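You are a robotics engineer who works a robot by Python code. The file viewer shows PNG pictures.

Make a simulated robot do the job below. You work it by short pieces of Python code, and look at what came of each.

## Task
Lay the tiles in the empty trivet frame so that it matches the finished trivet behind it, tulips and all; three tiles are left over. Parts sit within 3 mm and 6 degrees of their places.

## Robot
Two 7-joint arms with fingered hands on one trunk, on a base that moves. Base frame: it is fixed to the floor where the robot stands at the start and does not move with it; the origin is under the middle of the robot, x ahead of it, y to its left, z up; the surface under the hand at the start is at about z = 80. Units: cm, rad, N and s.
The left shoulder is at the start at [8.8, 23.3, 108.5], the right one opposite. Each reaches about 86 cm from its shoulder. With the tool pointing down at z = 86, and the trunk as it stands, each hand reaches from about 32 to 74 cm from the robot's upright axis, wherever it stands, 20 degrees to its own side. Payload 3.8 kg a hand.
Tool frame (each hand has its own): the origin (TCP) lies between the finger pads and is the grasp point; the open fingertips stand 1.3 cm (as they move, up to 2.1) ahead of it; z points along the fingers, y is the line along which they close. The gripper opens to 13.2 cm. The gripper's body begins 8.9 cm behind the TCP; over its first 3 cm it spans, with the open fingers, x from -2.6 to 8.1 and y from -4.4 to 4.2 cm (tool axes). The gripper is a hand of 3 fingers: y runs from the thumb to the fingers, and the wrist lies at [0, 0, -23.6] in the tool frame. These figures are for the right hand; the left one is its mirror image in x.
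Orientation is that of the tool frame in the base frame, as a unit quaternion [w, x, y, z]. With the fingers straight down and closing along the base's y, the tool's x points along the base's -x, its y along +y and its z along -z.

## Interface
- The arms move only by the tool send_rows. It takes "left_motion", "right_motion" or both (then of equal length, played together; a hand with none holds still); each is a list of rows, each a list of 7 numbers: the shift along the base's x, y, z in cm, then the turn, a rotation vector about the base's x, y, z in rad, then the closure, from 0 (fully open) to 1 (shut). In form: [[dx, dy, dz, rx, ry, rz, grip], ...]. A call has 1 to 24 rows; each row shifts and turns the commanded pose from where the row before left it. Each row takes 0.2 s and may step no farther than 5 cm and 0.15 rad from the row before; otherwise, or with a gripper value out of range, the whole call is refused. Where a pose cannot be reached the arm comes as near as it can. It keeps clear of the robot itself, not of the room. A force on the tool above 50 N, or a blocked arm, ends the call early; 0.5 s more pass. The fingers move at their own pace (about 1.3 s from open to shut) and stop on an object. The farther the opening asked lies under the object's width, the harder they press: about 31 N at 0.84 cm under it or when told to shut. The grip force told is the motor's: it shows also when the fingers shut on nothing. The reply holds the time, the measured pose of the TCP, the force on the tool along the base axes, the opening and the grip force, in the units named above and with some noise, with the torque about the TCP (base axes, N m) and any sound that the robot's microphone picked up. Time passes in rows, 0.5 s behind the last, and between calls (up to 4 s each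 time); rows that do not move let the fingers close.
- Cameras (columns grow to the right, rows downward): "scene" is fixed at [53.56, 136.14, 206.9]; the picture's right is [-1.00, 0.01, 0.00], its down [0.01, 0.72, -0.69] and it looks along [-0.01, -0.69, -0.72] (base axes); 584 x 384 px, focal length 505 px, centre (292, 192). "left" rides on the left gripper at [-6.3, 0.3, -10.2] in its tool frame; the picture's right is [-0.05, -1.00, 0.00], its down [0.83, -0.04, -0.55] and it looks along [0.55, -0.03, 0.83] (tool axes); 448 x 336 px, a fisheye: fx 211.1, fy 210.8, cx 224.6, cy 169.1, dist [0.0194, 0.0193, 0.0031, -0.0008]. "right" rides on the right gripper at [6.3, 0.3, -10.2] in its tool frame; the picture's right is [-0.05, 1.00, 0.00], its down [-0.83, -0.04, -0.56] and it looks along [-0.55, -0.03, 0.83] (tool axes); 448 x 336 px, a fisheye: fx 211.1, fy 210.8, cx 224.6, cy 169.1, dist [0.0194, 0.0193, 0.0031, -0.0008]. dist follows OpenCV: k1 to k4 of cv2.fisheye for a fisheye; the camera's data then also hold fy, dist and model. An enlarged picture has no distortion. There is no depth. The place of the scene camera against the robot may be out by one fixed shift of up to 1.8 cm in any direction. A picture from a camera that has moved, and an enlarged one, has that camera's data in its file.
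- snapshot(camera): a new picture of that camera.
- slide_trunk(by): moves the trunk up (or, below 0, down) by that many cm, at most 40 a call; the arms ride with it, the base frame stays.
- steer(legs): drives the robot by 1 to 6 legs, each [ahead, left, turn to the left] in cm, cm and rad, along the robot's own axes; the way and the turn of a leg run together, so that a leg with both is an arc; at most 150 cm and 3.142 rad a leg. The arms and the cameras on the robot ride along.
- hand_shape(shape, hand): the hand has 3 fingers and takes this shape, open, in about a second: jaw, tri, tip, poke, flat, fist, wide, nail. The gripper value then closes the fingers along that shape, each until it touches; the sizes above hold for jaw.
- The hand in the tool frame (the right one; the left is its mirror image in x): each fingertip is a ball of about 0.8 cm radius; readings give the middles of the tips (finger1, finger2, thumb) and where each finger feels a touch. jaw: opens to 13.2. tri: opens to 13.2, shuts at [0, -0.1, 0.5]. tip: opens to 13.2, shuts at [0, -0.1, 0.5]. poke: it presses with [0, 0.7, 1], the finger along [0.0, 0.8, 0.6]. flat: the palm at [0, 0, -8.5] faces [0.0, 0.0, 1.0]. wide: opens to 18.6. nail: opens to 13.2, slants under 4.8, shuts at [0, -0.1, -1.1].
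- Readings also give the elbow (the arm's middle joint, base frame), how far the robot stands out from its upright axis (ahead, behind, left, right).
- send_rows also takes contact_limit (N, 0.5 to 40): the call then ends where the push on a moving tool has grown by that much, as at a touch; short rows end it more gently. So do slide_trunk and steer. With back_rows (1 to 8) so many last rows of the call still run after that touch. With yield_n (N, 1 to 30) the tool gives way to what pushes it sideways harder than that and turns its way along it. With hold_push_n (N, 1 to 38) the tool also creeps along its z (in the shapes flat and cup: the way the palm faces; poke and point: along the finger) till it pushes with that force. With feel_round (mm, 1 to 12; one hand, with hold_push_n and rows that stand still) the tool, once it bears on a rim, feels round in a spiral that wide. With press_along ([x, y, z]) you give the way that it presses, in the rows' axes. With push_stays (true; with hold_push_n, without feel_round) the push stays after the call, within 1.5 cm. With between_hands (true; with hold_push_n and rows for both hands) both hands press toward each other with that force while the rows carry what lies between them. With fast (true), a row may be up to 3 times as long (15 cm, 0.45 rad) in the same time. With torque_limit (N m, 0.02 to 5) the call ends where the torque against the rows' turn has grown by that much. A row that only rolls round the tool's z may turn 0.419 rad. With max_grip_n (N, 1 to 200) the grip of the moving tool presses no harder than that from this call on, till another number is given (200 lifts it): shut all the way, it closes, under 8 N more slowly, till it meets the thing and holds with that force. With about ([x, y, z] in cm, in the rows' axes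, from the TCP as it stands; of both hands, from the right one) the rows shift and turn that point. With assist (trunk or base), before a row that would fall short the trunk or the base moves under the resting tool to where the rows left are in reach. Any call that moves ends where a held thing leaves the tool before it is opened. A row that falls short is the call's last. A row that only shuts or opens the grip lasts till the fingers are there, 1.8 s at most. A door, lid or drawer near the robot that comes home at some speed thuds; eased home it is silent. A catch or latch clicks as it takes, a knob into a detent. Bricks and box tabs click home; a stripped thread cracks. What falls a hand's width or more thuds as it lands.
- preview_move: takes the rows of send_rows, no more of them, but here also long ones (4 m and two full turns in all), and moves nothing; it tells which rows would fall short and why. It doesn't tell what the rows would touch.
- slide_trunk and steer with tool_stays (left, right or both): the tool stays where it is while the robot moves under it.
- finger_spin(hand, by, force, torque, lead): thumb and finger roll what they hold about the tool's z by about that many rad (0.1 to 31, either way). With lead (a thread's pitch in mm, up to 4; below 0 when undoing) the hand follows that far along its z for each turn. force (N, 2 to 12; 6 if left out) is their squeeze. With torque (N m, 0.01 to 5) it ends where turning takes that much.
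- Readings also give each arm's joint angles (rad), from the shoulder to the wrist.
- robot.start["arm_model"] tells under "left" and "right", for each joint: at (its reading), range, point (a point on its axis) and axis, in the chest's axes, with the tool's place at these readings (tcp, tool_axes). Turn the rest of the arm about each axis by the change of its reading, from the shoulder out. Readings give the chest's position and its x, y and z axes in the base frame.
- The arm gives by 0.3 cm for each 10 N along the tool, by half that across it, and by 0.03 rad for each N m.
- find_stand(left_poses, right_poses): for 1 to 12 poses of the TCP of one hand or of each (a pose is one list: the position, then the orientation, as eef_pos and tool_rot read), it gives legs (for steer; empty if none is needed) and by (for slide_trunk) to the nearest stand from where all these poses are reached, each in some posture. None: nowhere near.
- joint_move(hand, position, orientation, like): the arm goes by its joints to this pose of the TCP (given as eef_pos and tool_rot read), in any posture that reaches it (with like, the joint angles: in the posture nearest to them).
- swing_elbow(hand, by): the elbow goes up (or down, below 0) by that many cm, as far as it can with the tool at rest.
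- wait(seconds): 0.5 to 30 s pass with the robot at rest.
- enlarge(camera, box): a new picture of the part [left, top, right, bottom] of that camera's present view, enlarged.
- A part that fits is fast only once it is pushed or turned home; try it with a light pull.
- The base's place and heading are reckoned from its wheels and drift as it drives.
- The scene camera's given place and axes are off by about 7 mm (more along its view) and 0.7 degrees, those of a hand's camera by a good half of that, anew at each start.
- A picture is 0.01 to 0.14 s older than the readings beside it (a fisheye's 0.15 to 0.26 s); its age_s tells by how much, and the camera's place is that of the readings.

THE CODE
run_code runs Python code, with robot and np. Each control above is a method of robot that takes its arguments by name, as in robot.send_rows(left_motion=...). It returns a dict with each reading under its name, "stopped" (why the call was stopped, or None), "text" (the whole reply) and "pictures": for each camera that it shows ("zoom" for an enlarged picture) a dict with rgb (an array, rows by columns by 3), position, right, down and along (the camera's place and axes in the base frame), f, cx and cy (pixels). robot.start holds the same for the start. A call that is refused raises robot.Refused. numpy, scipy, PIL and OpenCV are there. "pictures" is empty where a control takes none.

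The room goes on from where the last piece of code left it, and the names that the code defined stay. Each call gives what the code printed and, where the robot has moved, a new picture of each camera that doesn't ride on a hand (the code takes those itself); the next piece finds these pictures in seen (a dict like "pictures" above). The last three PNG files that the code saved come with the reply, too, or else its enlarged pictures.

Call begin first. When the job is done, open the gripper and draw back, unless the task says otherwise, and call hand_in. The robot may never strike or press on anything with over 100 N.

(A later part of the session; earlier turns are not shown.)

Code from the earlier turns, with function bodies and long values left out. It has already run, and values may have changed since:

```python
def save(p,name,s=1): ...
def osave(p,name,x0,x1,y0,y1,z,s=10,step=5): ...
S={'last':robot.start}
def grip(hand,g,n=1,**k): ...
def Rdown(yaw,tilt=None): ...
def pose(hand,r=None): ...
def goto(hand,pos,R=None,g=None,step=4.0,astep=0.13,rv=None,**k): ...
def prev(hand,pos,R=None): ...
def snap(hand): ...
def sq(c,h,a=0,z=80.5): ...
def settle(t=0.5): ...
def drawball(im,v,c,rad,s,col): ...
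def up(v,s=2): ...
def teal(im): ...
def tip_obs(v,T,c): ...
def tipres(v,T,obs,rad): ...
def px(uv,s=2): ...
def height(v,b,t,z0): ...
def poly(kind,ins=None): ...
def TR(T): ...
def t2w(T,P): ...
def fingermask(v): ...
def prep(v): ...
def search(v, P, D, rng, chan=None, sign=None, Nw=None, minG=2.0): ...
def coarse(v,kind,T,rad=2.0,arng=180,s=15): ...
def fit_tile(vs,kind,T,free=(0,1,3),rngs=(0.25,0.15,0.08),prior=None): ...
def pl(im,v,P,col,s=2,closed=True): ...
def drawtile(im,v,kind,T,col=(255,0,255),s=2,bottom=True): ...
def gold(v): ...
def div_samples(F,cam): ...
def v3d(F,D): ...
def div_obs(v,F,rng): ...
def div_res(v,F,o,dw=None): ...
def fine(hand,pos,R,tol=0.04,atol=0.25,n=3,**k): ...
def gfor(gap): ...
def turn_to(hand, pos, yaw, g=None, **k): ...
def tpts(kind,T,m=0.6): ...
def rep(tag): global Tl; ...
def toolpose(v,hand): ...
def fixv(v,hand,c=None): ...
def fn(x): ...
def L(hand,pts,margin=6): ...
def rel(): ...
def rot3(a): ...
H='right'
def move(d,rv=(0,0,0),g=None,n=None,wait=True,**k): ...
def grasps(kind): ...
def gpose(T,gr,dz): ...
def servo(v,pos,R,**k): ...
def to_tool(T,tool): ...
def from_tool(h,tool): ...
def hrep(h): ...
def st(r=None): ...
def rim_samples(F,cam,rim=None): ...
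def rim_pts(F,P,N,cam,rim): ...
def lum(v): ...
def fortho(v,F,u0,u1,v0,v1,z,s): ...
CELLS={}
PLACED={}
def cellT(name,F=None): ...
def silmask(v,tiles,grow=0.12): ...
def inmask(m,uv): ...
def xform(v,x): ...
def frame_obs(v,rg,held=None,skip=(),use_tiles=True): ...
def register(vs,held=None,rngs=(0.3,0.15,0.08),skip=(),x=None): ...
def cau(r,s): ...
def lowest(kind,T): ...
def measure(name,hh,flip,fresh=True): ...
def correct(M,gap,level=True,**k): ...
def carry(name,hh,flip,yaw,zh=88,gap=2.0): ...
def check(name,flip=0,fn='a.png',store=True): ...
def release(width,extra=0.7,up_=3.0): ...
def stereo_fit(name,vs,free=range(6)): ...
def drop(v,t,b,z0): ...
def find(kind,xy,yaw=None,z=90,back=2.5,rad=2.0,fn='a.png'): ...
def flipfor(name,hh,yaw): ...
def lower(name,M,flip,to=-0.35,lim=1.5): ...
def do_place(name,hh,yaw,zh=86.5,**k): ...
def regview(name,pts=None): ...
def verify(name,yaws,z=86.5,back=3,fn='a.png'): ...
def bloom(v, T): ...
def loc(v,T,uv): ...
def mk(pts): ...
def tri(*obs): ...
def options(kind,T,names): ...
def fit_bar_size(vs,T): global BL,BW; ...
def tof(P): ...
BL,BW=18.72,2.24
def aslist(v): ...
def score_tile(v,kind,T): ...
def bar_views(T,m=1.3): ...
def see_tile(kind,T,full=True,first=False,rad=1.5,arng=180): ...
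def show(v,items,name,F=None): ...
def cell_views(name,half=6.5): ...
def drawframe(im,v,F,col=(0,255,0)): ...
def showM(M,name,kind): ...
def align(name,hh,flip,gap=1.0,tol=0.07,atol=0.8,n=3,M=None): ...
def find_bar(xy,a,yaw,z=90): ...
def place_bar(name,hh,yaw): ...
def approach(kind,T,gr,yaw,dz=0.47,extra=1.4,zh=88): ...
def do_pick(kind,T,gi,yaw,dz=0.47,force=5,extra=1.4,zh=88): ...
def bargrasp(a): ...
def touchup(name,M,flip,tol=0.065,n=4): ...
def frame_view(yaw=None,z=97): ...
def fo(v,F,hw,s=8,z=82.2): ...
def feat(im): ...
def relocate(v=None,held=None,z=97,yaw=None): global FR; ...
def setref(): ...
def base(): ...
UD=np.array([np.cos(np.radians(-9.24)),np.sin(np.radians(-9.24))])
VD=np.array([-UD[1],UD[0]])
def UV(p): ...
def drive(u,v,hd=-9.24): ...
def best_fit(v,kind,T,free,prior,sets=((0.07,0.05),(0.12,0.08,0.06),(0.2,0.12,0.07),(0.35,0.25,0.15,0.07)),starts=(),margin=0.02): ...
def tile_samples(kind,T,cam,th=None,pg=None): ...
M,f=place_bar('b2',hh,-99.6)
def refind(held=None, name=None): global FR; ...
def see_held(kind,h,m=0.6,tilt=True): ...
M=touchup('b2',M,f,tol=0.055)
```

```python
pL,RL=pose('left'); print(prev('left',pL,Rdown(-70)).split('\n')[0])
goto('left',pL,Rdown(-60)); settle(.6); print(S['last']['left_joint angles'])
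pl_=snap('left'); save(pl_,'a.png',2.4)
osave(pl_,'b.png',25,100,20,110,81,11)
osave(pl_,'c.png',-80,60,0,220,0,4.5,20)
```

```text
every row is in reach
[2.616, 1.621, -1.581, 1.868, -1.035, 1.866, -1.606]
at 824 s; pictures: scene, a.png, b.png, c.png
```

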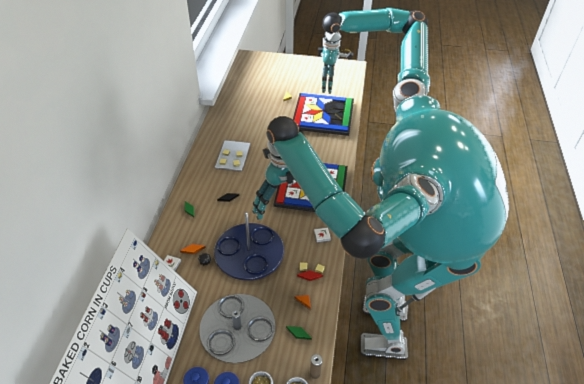

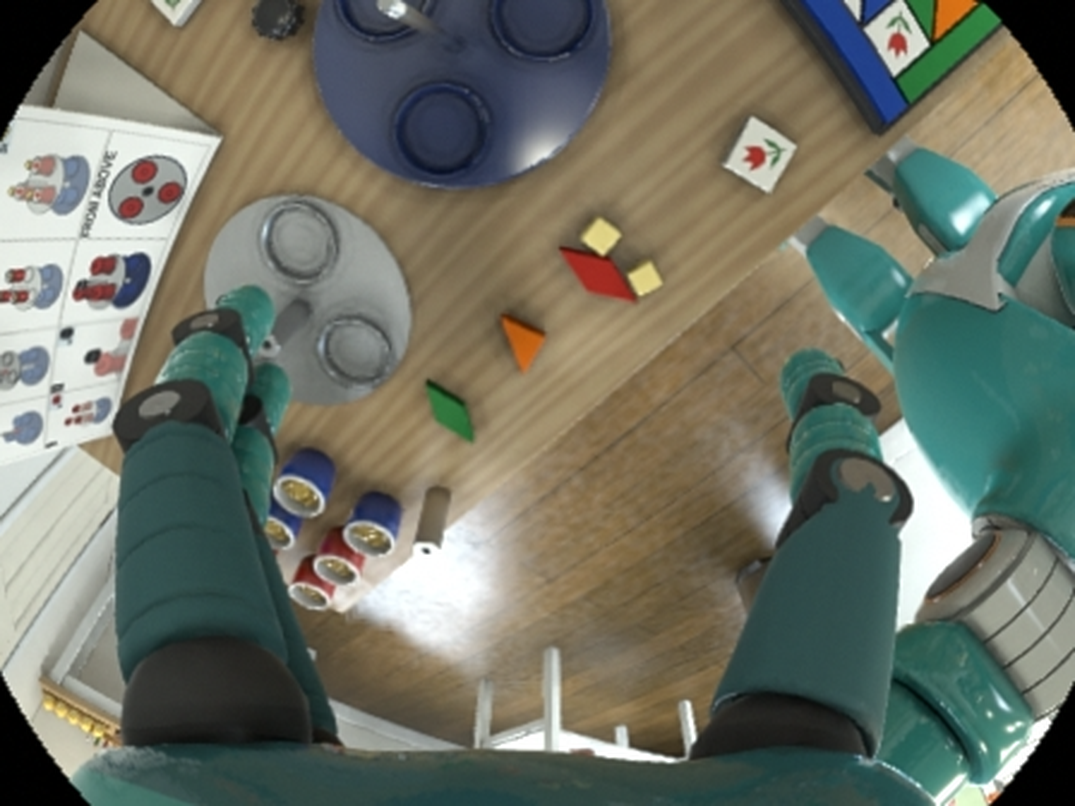

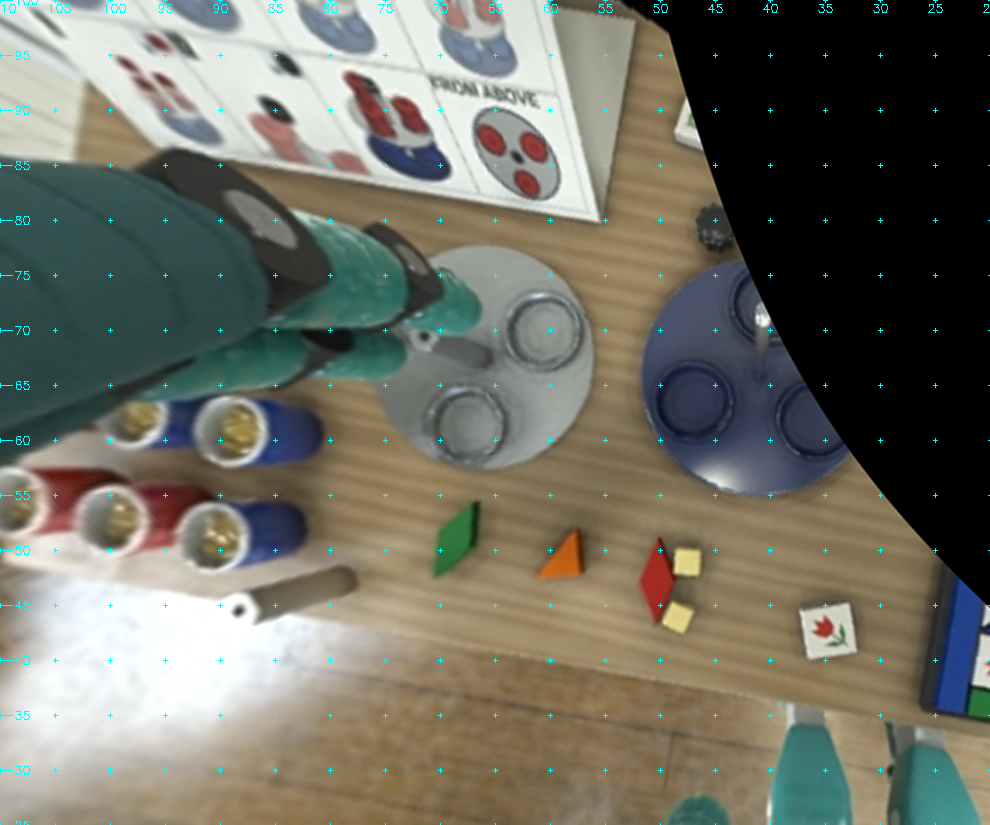

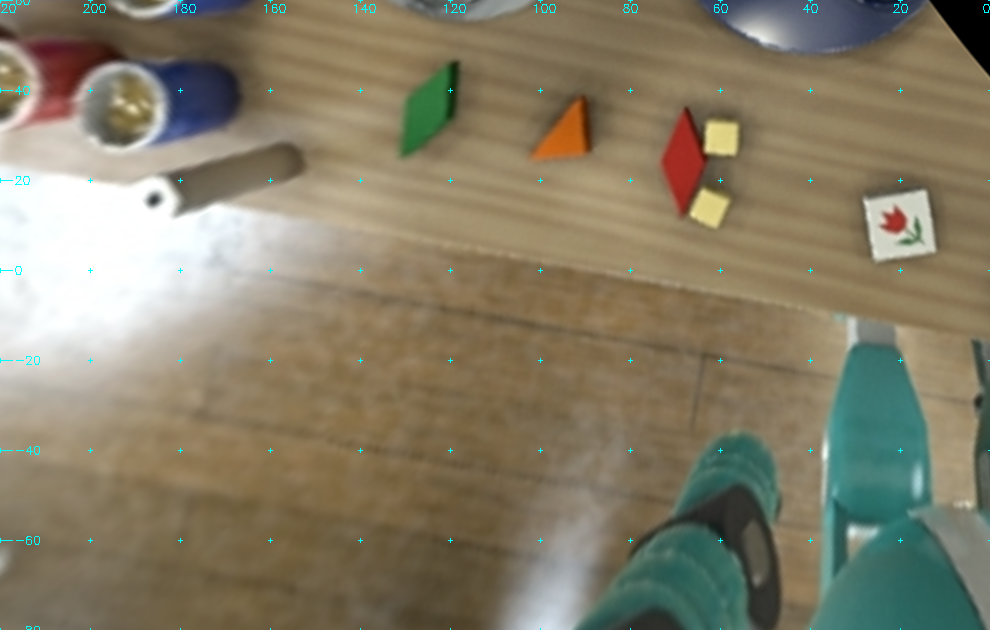

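```python
goto('left',pose('left')[0],Rdown(-10))
goto(H,[42,-15,96],Rdown(-9.5))
drive(1,45)
v=relocate(); print(S['last']['right_joint angles'])
turn_to(H,[45,15,91],-9)
TD=find('sq',[42.7,34.6],-9,z=89,back=1,fn='b.png',rad=2.5)
v=L(H,tpts('sq',TD)); TD=bloom(v,TD); TD,inf=best_fit(v,'sq',TD,(0,1,3),None); print(TD.round(2),inf); options('sq',TD,['s1','s2']); print(S['last']['right_joint angles'])
```

```text
base [ 8.61  44.47  -0.166] UV [ 1.4 45.3] {'finger_gap': 9.92, 'grasp_force': 0.1, 'fingertips': [[1.2, 5.81, 0.63], [-1.22, 5.72, 0.45], [0.0, -5.88, 0.46]]}
relocated: match 0.94 shift [-0.09 -0.17 -0.2 ] dz 0.08 {'div': 42, 'rim': 98, 'til': 754, 'med': 0.008, 'inl': 0.94}
[1.717, 1.95, -1.269, 1.215, 1.848, -1.663, -1.862]
[42.45 34.79 81.17  9.29  0.    0.  ] {'n': 111, 'of': 111, 'inl': 117, 'med': 0.004, 's': 0.87, 'per': [1.0, 1.0, 1.0, 1.0, 1.0]}
grasp yaws [np.float64(9.3), np.float64(99.3), np.float64(-170.7), np.float64(-80.7)]
bloom scores [ 89.  25. -22.  26.] tile yaw 9.3
[42.46 34.79 81.17  9.28  0.    0.  ] {'n': 111, 'of': 111, 'inl': 111, 'med': 0.005, 's': 0.91, 'per': [1.0, 1.0, 1.0, 1.0, 1.0]}
0 pick 9 {'s1': [80], 's2': [-190]}
1 pick 99 {'s1': [-190], 's2': [-100]}
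2 pick -171 {'s1': [-100], 's2': [-10]}
3 pick -81 {'s1': [-10], 's2': [80]}
[2.105, 0.881, -1.323, 2.238, 1.747, -1.492, 0.234]
at 837 s; pictures: scene, c.png, b.png
```

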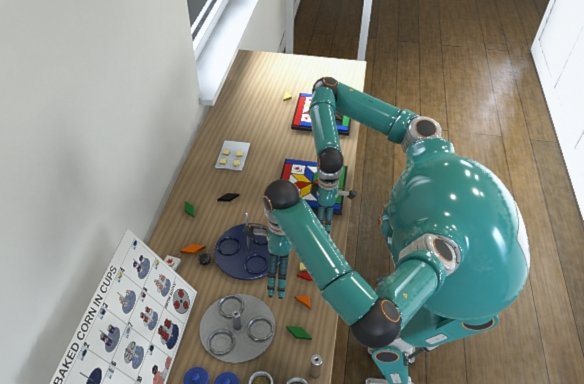

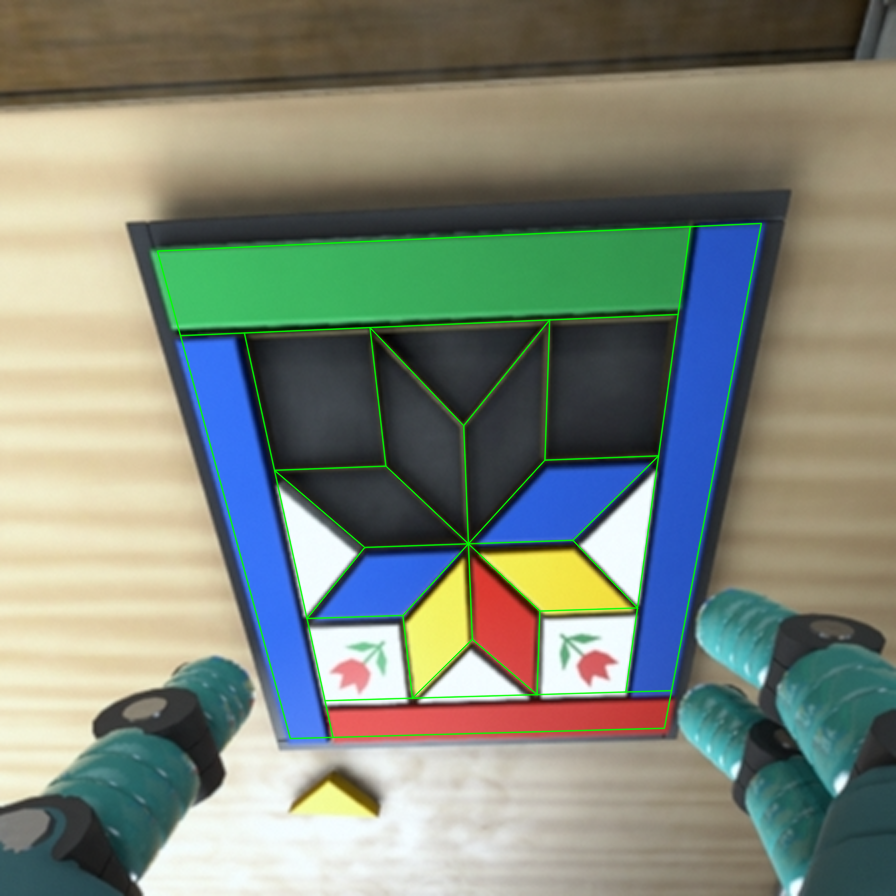

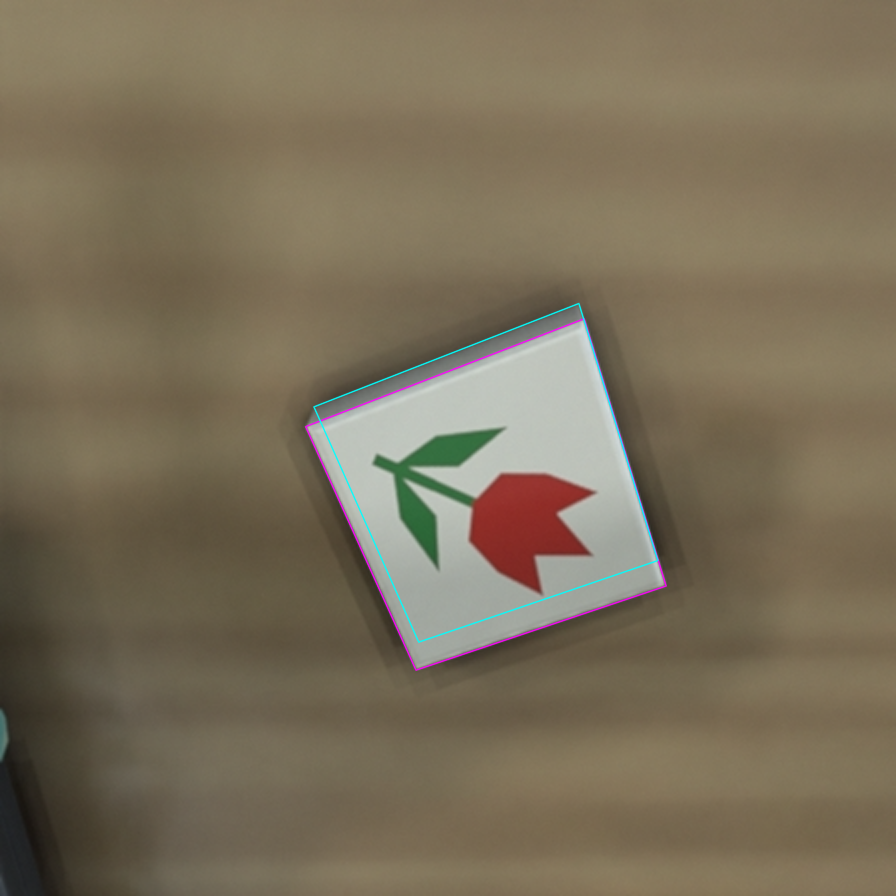

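```python
def do_place(name,hh,yaw,zh=86.5,**k):
    f=flipfor(name,hh,yaw); carry(name,hh,f,yaw,zh=zh)
    if S['last']['right_finger_gap']<0.8: raise Exception('lost')
    M=align(name,hh,f,**k)
    if np.linalg.norm(M['exy'])>0.2: showM(M,'b.png',CELLS[name][0]); print(S['last']['right_joint angles']); raise Exception('not aligned')
    return lower(name,M,f),f
hh=do_pick('sq',TD,0,9)
goto(H,pose(H)[0]*[1,1,0]+[0,0,87],step=1.5); turn_to(H,[48,5,87],-80,step=3)
M,f=do_place('s2',hh,-189.7,zh=87); M=touchup('s2',M,f); showM(M,'b.png','sq'); print(S['last']['right_joint angles'])
```

```text
hover [42.51 34.88 81.21  9.27  0.    0.  ] {'n': 111, 'of': 111, 'inl': 117, 'med': 0.003, 's': 0.94, 'per': [1.0, 1.0, 1.0, 1.0, 1.0]}
down [42.5  34.93 81.22  9.26  0.    0.  ] 0.92 err [ 0.02  0.05 -0.11] 0.01 tcp z 81.76
in hand [-0.03 -0.    0.54] tilt [ 0.3 -0.3] tcp z 81.76
{'mean force': [0.13, -0.11, -0.45], 'finger_gap': 3.97, 'grasp_force': 5.7, 'fingertips': [[1.2, 2.88, 0.56], [-1.21, 2.98, 0.48], [-0.02, -2.86, 0.42]], 'touch': [[1.25, 2.27, 0.5], [-1.07, 2.16, 0.56], [-0.01, -2.2, 0.64]]}
lifted in hand [-0.02 -0.02  0.55] tilt [ 0.3 -0.3] {'n': 82, 'of': 96, 'inl': 88, 'med': 0.004, 's': 0.76, 'per': [0.3, 1.0, 0.7, 1.0, 1.0]}
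 err [0.14 0.27] yaw 0.32 tilt [-0.5 -0.2] bottom over dividers 1.88..1.94 | tile 83 / 96 0.003 | frame {'div': 65, 'rim': 38, 'til': 820, 'med': 0.007, 'inl': 0.95} [-0.09 -0.19 -0.1  -0.07 -0.17 -0.08]
 err [ 0.05 -0.07] yaw 0.33 tilt [ 0.1 -0.1] bottom over dividers 1.01..1.02 | tile 85 / 96 0.004 | frame {'div': 63, 'rim': 28, 'til': 798, 'med': 0.006, 'inl': 0.94} [-0.11 -0.09 -0.13  0.04 -0.08 -0.15]
 err [-0.11 -0.04] yaw -0.18 tilt [ 0.  -0.2] bottom over dividers 1.29..1.31 | tile 85 / 96 0.005 | frame {'div': 63, 'rim': 30, 'til': 851, 'med': 0.007, 'inl': 0.93} [-0.07 -0.06 -0.06 -0.09 -0.14 -0.11]
 err [0.07 0.01] yaw -0.18 tilt [ 0.1 -0.1] bottom over dividers 1.03..1.05 | tile 85 / 96 0.003 | frame {'div': 64, 'rim': 28, 'til': 798, 'med': 0.006, 'inl': 0.94} [-0.16 -0.05 -0.13 -0.04 -0.05 -0.14]
STOPPED: stopped in row 8 (right hand): the force on the tool changed by as much as was asked; the commanded pose now lies on the row's line, as far along as the tool got
{'mean force': [-0.19, -0.15, 0.23], 'finger_gap': 3.96, 'grasp_force': 4.9, 'fingertips': [[1.18, 2.77, 0.46], [-1.23, 2.85, 0.58], [-0.02, -2.86, 0.42]], 'touch': [[1.02, 2.32, 0.71], [-1.24, 2.26, 0.55], [0.01, -2.2, 0.68]]}
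 err [0.04 0.05] yaw -0.01 tilt [ 0.1 -0.2] bottom over dividers 0.45..0.47 | tile 83 / 96 0.004 | frame {'div': 64, 'rim': 28, 'til': 757, 'med': 0.006, 'inl': 0.94} [-0.05 -0.2  -0.12 -0.01 -0.1  -0.05]
in hand [-0.02 -0.04  0.59] tilt [ 0.3 -0.3] {'n': 81, 'of': 96, 'inl': 83, 'med': 0.004, 's': 0.72, 'per': [0.3, 1.0, 0.3, 1.0, 1.0]}
[1.489, 1.974, -1.562, 1.164, 2.11, -1.246, 1.026]
at 861 s; pictures: scene, a.png, b.png
```

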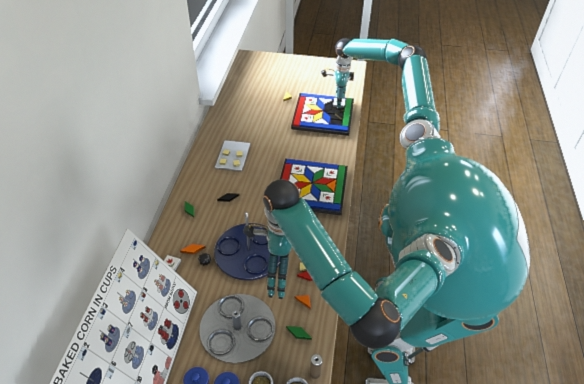

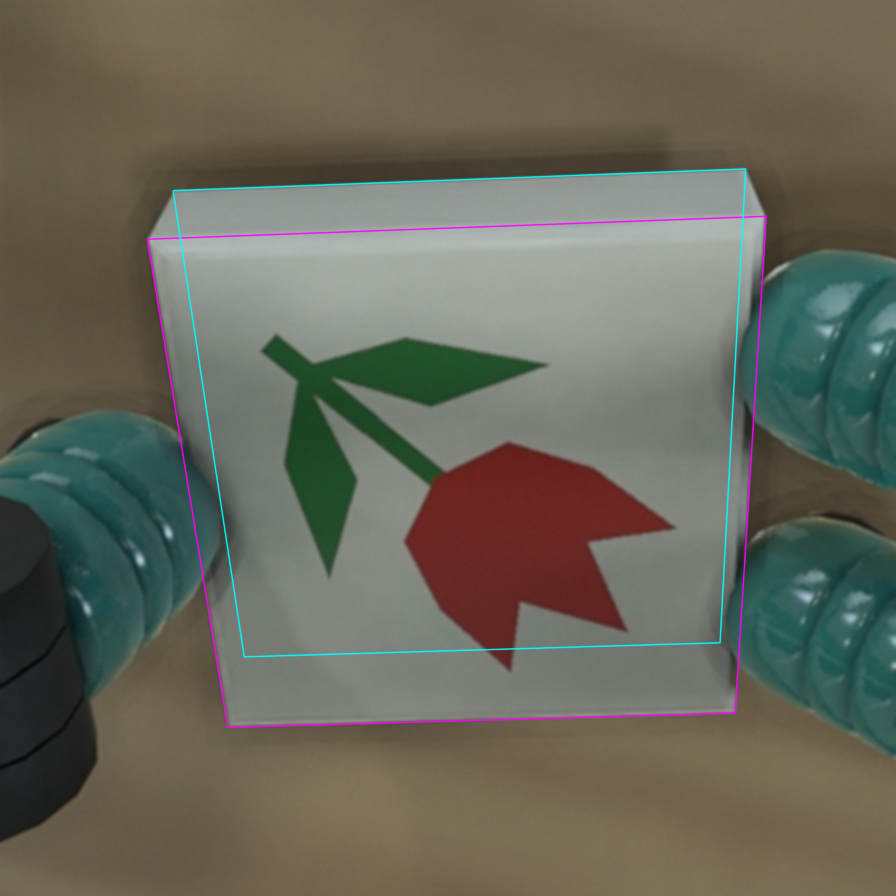

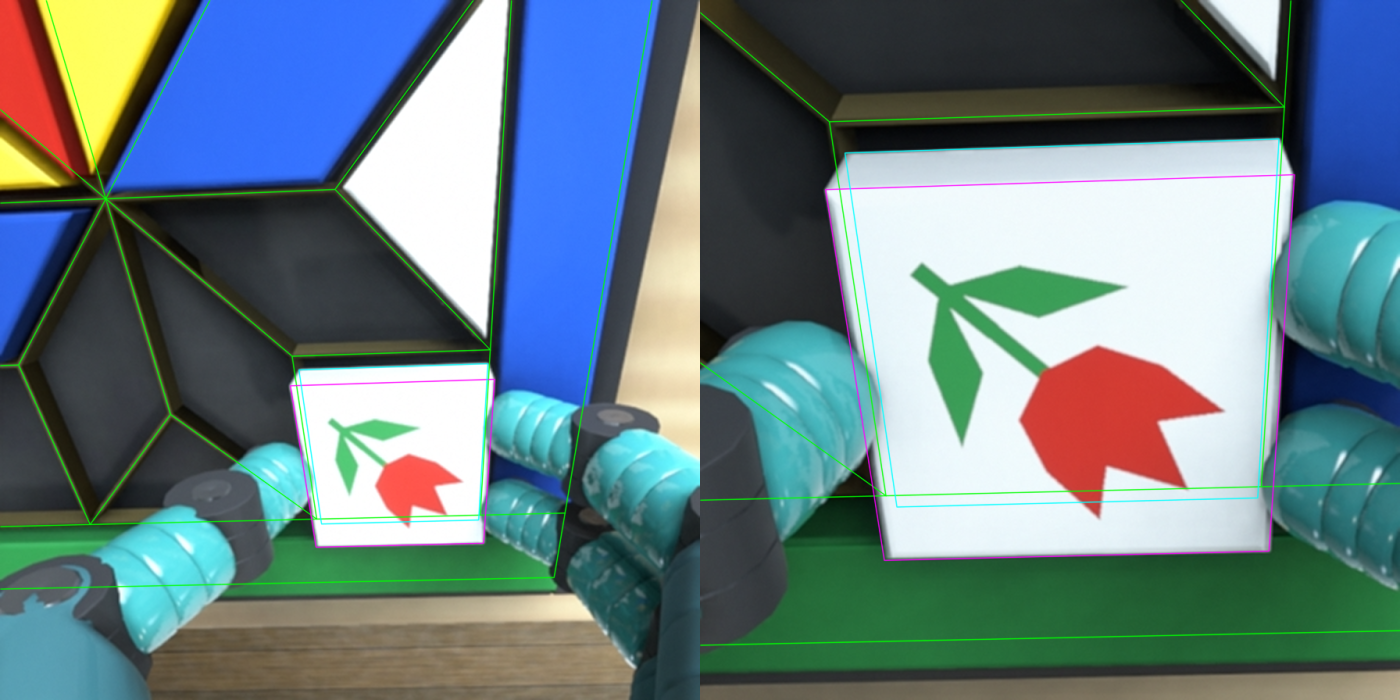

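```python
release(4.5,0.6); vs=verify('s2',[-190,-100],back=2,fn='a.png')
pL,RL=pose('left'); tgt=pL+np.r_[VD*12+UD*4,-1]; print(prev('left',tgt).split('\n')[0]); goto('left',tgt,Rdown(-10)); print(S['last']['left_joint angles'],UV(pose('left')[0]))
goto(H,pose(H)[0]+[0,0,4]); turn_to(H,[48,10,91],-50)
TD=find('di',[47.3,50.2],-9,z=88,back=1.5,fn='b.png',rad=2.5); options('di',TD,['d4']); print(S['last']['right_joint angles'])
v=L(H,sq(TD,6.5,0,81.2)); osave(v,'c.png',41,54,44,56,81.2,70,1); vR=v
```

```text
{'mean force': [0.47, -0.02, 0.51], 'finger_gap': 5.05, 'grasp_force': 0.1, 'fingertips': [[1.21, 3.39, 0.49], [-1.2, 3.38, 0.51], [0.0, -3.41, 0.49]]}
s2 off [ 0.04 -0.05 -0.01] dz -0.04 med 0.009 n 198 | free: dz -0.03 tilt [ 0.3 -0.4] med 0.007
every row is in reach
[2.525, 1.714, -1.609, 1.571, -1.208, 1.932, -1.155] [47.38520521 87.31157614]
[ 46.91  50.46  81.17 178.96   0.     0.  ] {'n': 51, 'of': 56, 'inl': 45, 'med': 0.009, 's': 0.57, 'per': [0.2, 1.0, 0.9, 0.3]}
grasp yaws [np.float64(-158.5), np.float64(21.5), np.float64(156.5), np.float64(-23.5)]
0 pick -159 {'d4': [-145, 35]}
1 pick 21 {'d4': [35, -145]}
2 pick 156 {'d4': [-190, -10]}
3 pick -24 {'d4': [-10, -190]}
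[2.108, 0.361, -1.267, 1.73, 1.642, -1.597, 0.25]
at 879 s; pictures: scene, a.png, b.png, c.png
```

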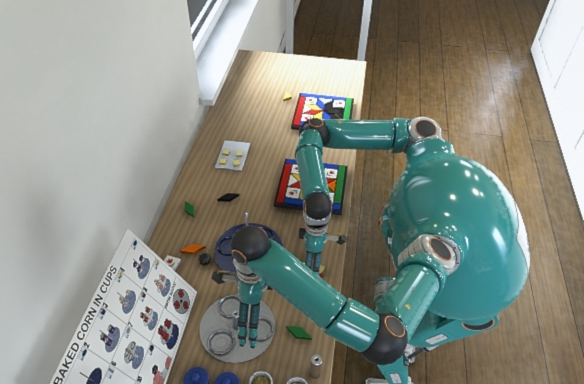

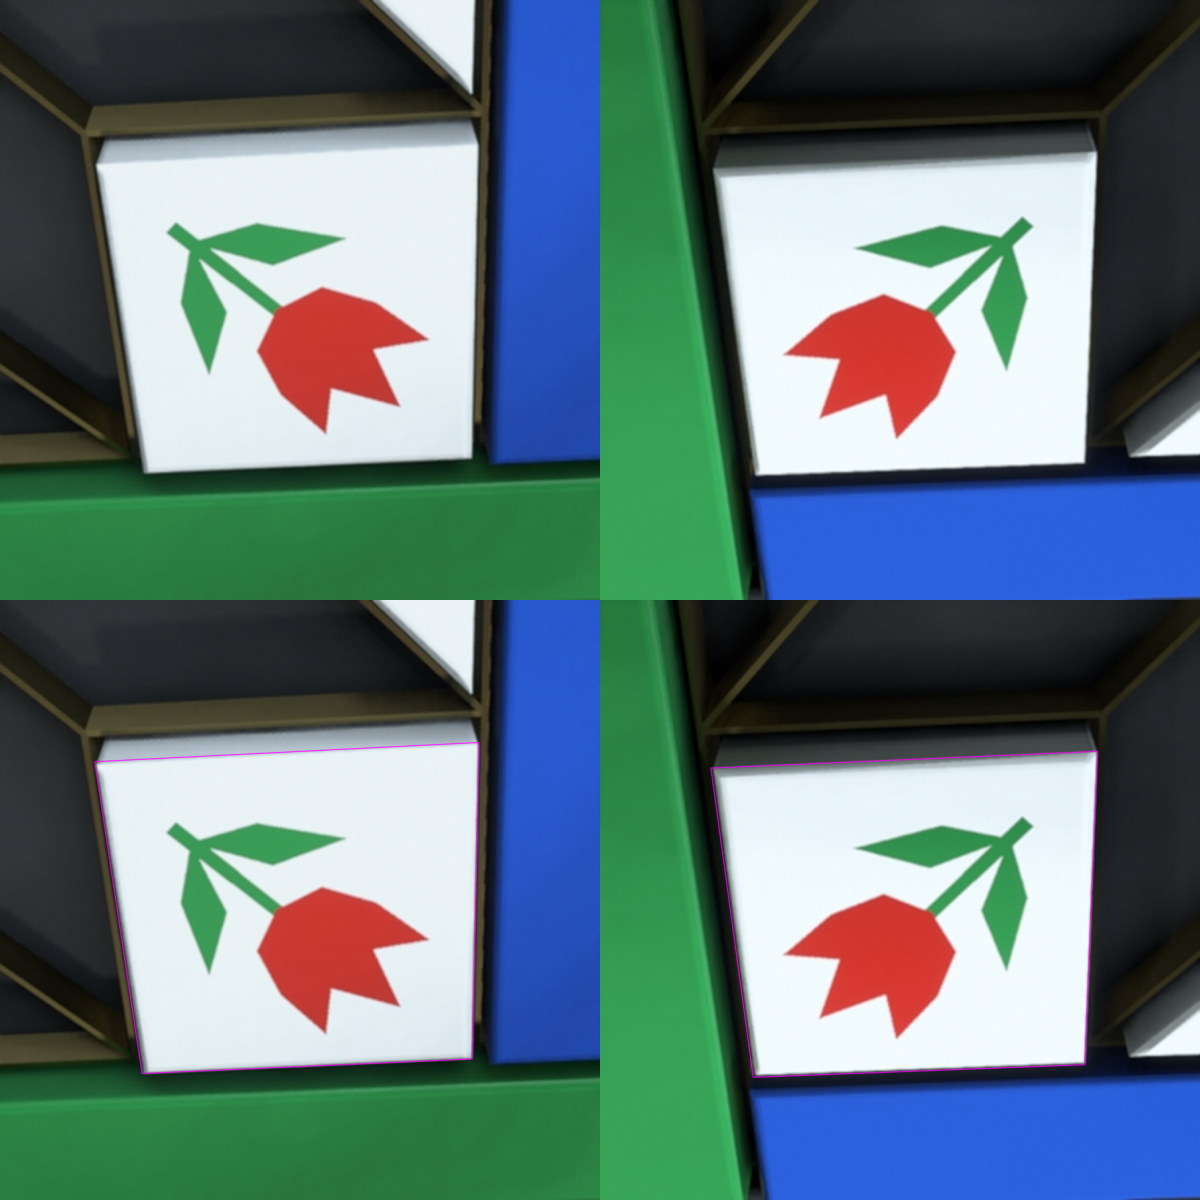

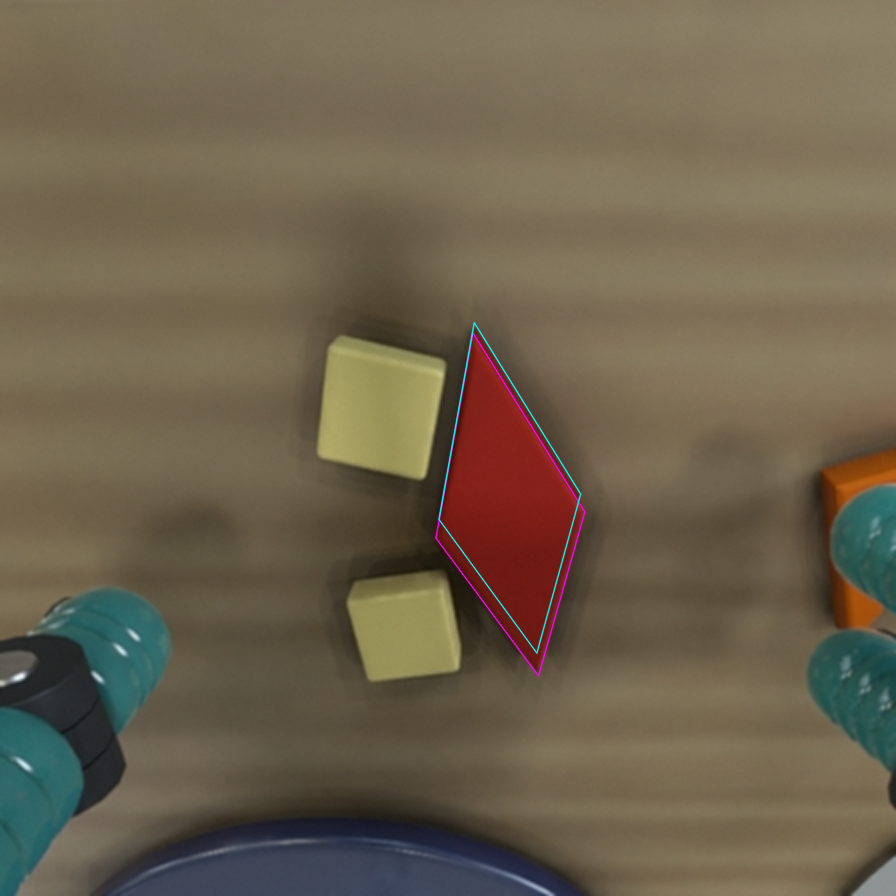

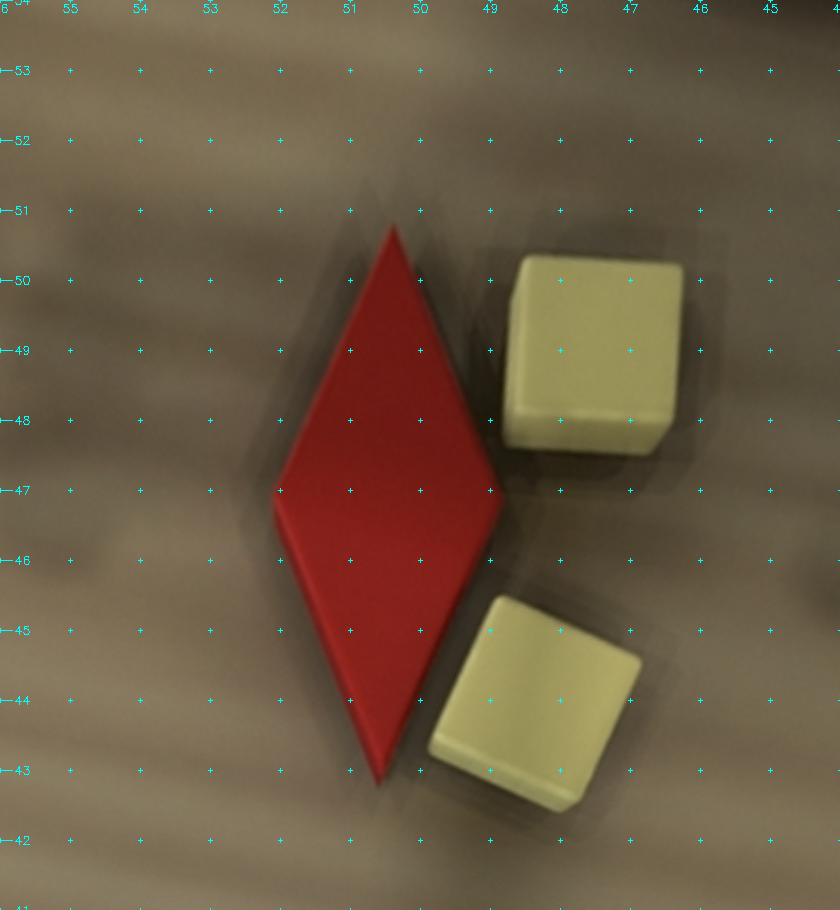

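```python
gr=grasps('di')[3]
T,v=approach('di',TD,gr,-23.6,dz=0.47,extra=1.1,zh=88)
save(L(H,sq(T,5,0,81.2)),'a.png',2); print(st())
```

```text
hover [ 46.93  50.37  81.   178.96   0.     0.  ] {'n': 70, 'of': 70, 'inl': 76, 'med': 0.002, 's': 0.9, 'per': [1.0, 1.0, 1.0, 1.0]}
down [ 46.96  50.39  81.08 179.02   0.     0.  ] 0.88 err [ 0.1  -0.1  -0.09] -0.06 tcp z 81.71
{'mean force': [-0.15, -0.02, -0.11], 'finger_gap': 4.27, 'grasp_force': 0.0, 'fingertips': [[1.23, 2.84, 0.62], [-1.18, 2.91, 0.47], [0.02, -2.98, 0.41]]}
at 883 s; pictures: scene, a.png
```

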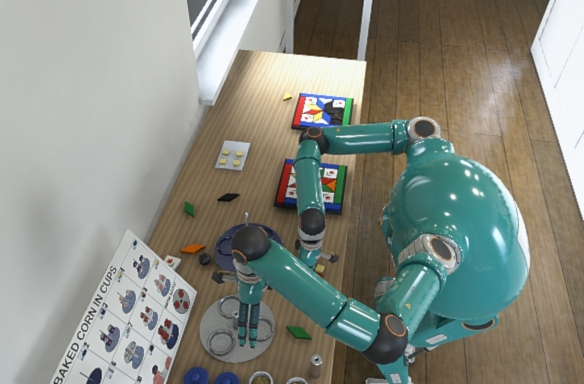

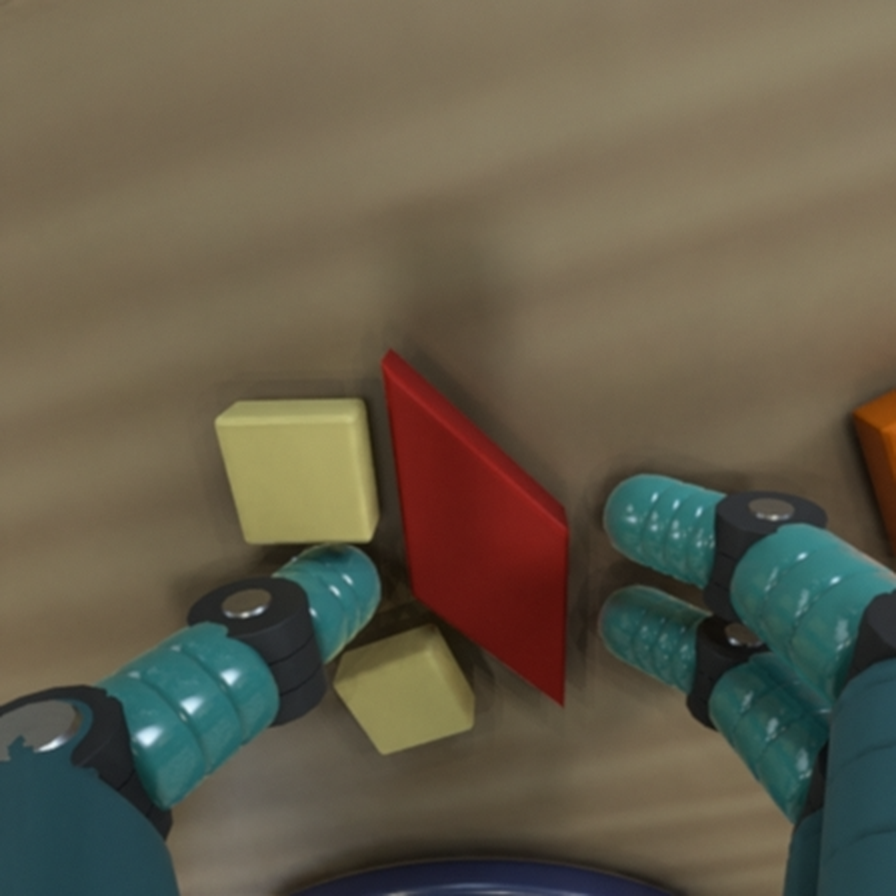

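```python
def close_lift(kind,T,v,force=5,lift=2.5):
    h0=to_tool(T,v['tool']); print(hrep(h0),'tcp z',round(v['tool'][0][2],2))
    grip(H,1.0,max_grip_n=force); settle(.5); print(st())
    r=move([0,0,lift],n=6)
    if r.get('stopped') or S['last']['right_finger_gap']<0.8: raise Exception('lost')
    S['wide']=True; T,inf,v,h2=see_held(kind,(h0[0]+[0,-0.05,0],h0[1])); S['wide']=False
    print('lifted',hrep(h2),inf); show(v,[(kind,T)],'a.png'); S['h']=h2
    if inf['s']<0.45: raise Exception('poor fit in hand')
    return h2
hh=close_lift('di',T,v)
goto(H,pose(H)[0]*[1,1,0]+[0,0,87],step=1.5); turn_to(H,[48,28,87],-15,step=3); turn_to(H,[48,5,87],-15,step=3)
M,f=do_place('d4',hh,-9.7,zh=87); M=touchup('d4',M,f); showM(M,'b.png','di'); print(S['last']['right_joint angles'])
```

```text
in hand [ 0.25 -0.1   0.62] tilt [-0.2 -0.2] tcp z 81.71
{'mean force': [0.0, 0.0, -0.32], 'finger_gap': 2.72, 'grasp_force': 5.4, 'fingertips': [[1.2, 2.04, 0.47], [-1.17, 1.96, 0.58], [-0.02, -2.32, 0.43]], 'touch': [[1.01, 1.47, 0.53], [-1.15, 1.35, 0.51], [0.06, -1.56, 0.62]]}
lifted in hand [ 0.28 -0.15  0.57] tilt [-0.2 -0.2] {'n': 48, 'of': 56, 'inl': 54, 'med': 0.002, 's': 0.83, 'per': [0.8, 1.0, 0.6, 1.0]}
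 err [-0.01  0.07] yaw 1.21 tilt [0.1 0.1] bottom over dividers 2.05..2.06 | tile 48 / 56 0.005 | frame {'div': 36, 'rim': 79, 'til': 822, 'med': 0.009, 'inl': 0.93} [-0.04  0.04 -0.09 -0.02 -0.22 -0.03]
 err [-0.06 -0.08] yaw 0.32 tilt [0.2 0.1] bottom over dividers 0.94..0.95 | tile 51 / 56 0.004 | frame {'div': 27, 'rim': 61, 'til': 954, 'med': 0.01, 'inl': 0.93} [-0.03  0.03 -0.11 -0.05 -0.28 -0.07]
 err [0.04 0.01] yaw -0.44 tilt [0.2 0.1] bottom over dividers 1.30..1.31 | tile 50 / 56 0.005 | frame {'div': 33, 'rim': 55, 'til': 886, 'med': 0.01, 'inl': 0.93} [-0.07 -0.01 -0.02  0.05 -0.25 -0.02]
STOPPED: stopped in row 11 (right hand): the force on the tool changed by as much as was asked; the commanded pose now lies on the row's line, as far along as the tool got
{'mean force': [0.17, -0.14, 0.14], 'finger_gap': 2.66, 'grasp_force': 5.4, 'fingertips': [[1.12, 2.13, 0.49], [-1.09, 2.09, 0.51], [-0.06, -2.17, 0.36]], 'touch': [[0.92, 1.52, 0.66], [-1.03, 1.41, 0.43], [-0.03, -1.57, 0.64]]}
 err [-0.01  0.02] yaw -0.00 tilt [0.1 0.1] bottom over dividers 0.46..0.47 | tile 54 / 56 0.003 | frame {'div': 21, 'rim': 81, 'til': 1000, 'med': 0.013, 'inl': 0.86} [-0.09  0.05 -0.05 -0.   -0.22 -0.05]
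in hand [ 0.25 -0.07  0.53] tilt [-0.2 -0.2] {'n': 48, 'of': 56, 'inl': 54, 'med': 0.003, 's': 0.74, 'per': [0.8, 1.0, 0.5, 1.0]}
[1.393, 1.99, -1.393, 1.325, 2.033, -1.241, -1.97]
at 902 s; pictures: scene, a.png, b.png
```

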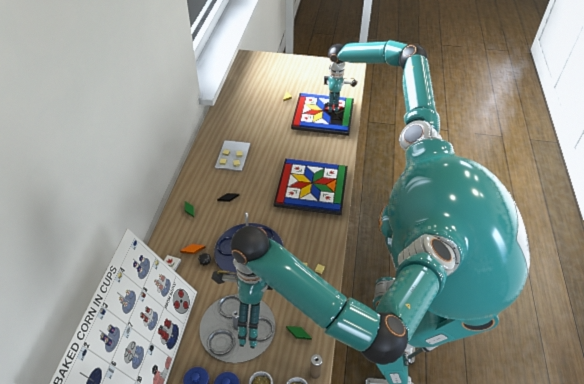

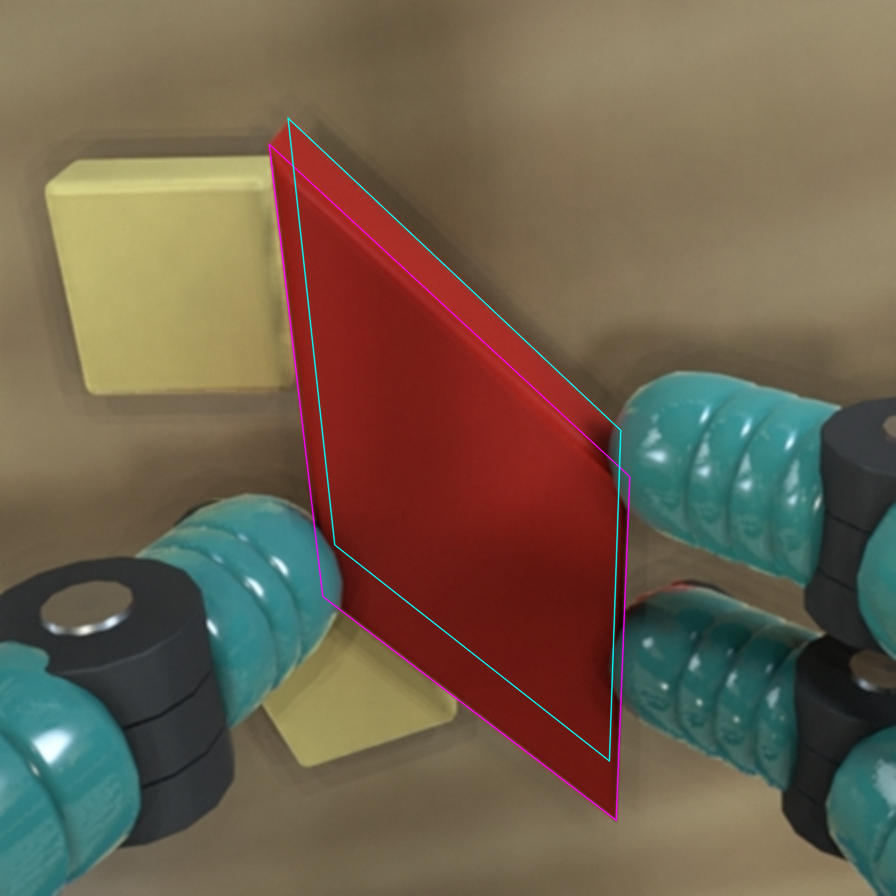

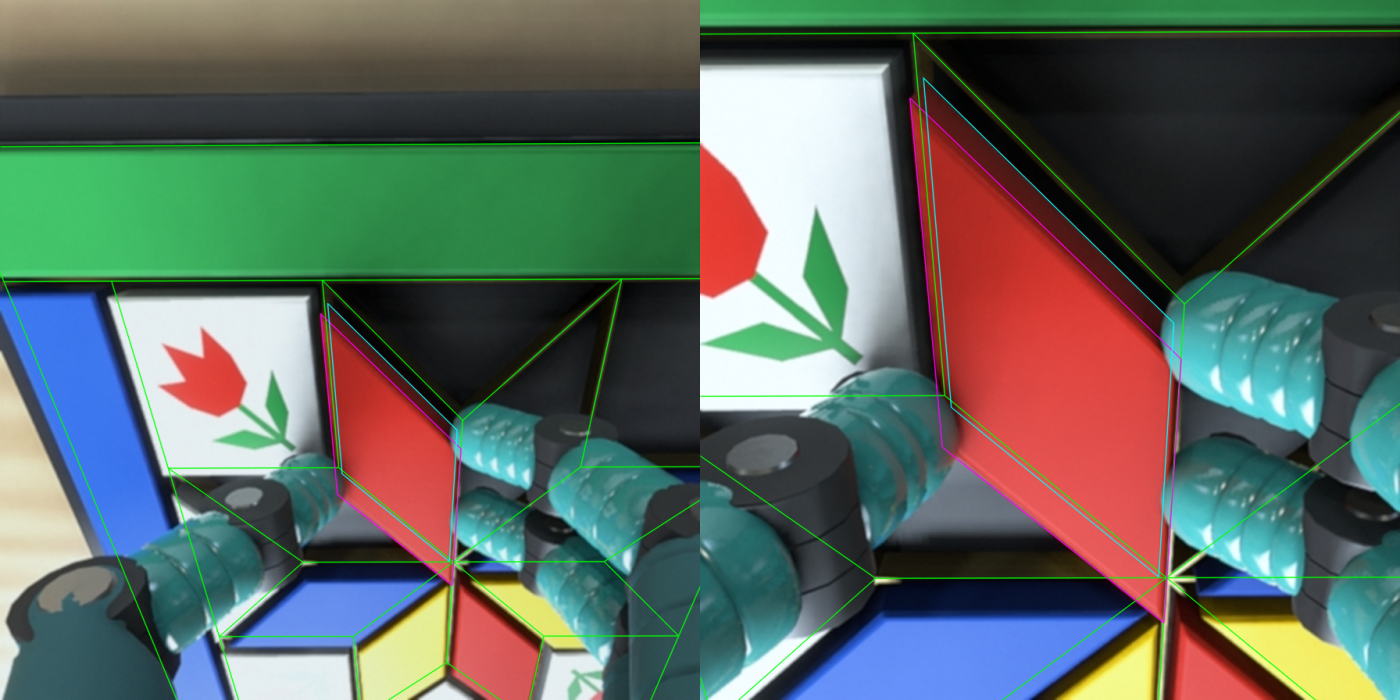

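```python
release(3.09,0.6); vs=verify('d4',[-10,-100],back=2,fn='a.png')
if 'd4' in PLACED:
    goto(H,pose(H)[0]+[0,0,4]); turn_to(H,[48,10,91],-30); turn_to(H,[48,35,91],20)
    TD=find('tr',[49,58.6],45,z=89,back=3,fn='b.png',rad=2.5); options('tr',TD,['t2']); print(S['last']['right_joint angles'])
```

```text
{'mean force': [0.24, -0.25, -0.2], 'finger_gap': 3.62, 'grasp_force': 0.0, 'fingertips': [[1.19, 2.56, 0.56], [-1.15, 2.6, 0.6], [-0.03, -2.69, 0.37]]}
d4 off [0.12 0.   1.3 ] dz 0.05 med 0.013 n 104 | free: dz -0.06 tilt [3.6 3.1] med 0.004
[ 48.57  58.72  81.17 230.85   0.     0.  ] {'n': 76, 'of': 76, 'inl': 78, 'med': 0.009, 's': 0.61, 'per': [0.8, 0.9, 0.5]}
grasp yaws [np.float64(140.9)]
0 pick 141 {'t2': [-100]}
[2.119, 0.154, -1.176, 1.468, 1.583, -1.691, -0.754]
at 918 s; pictures: scene, a.png, b.png
```

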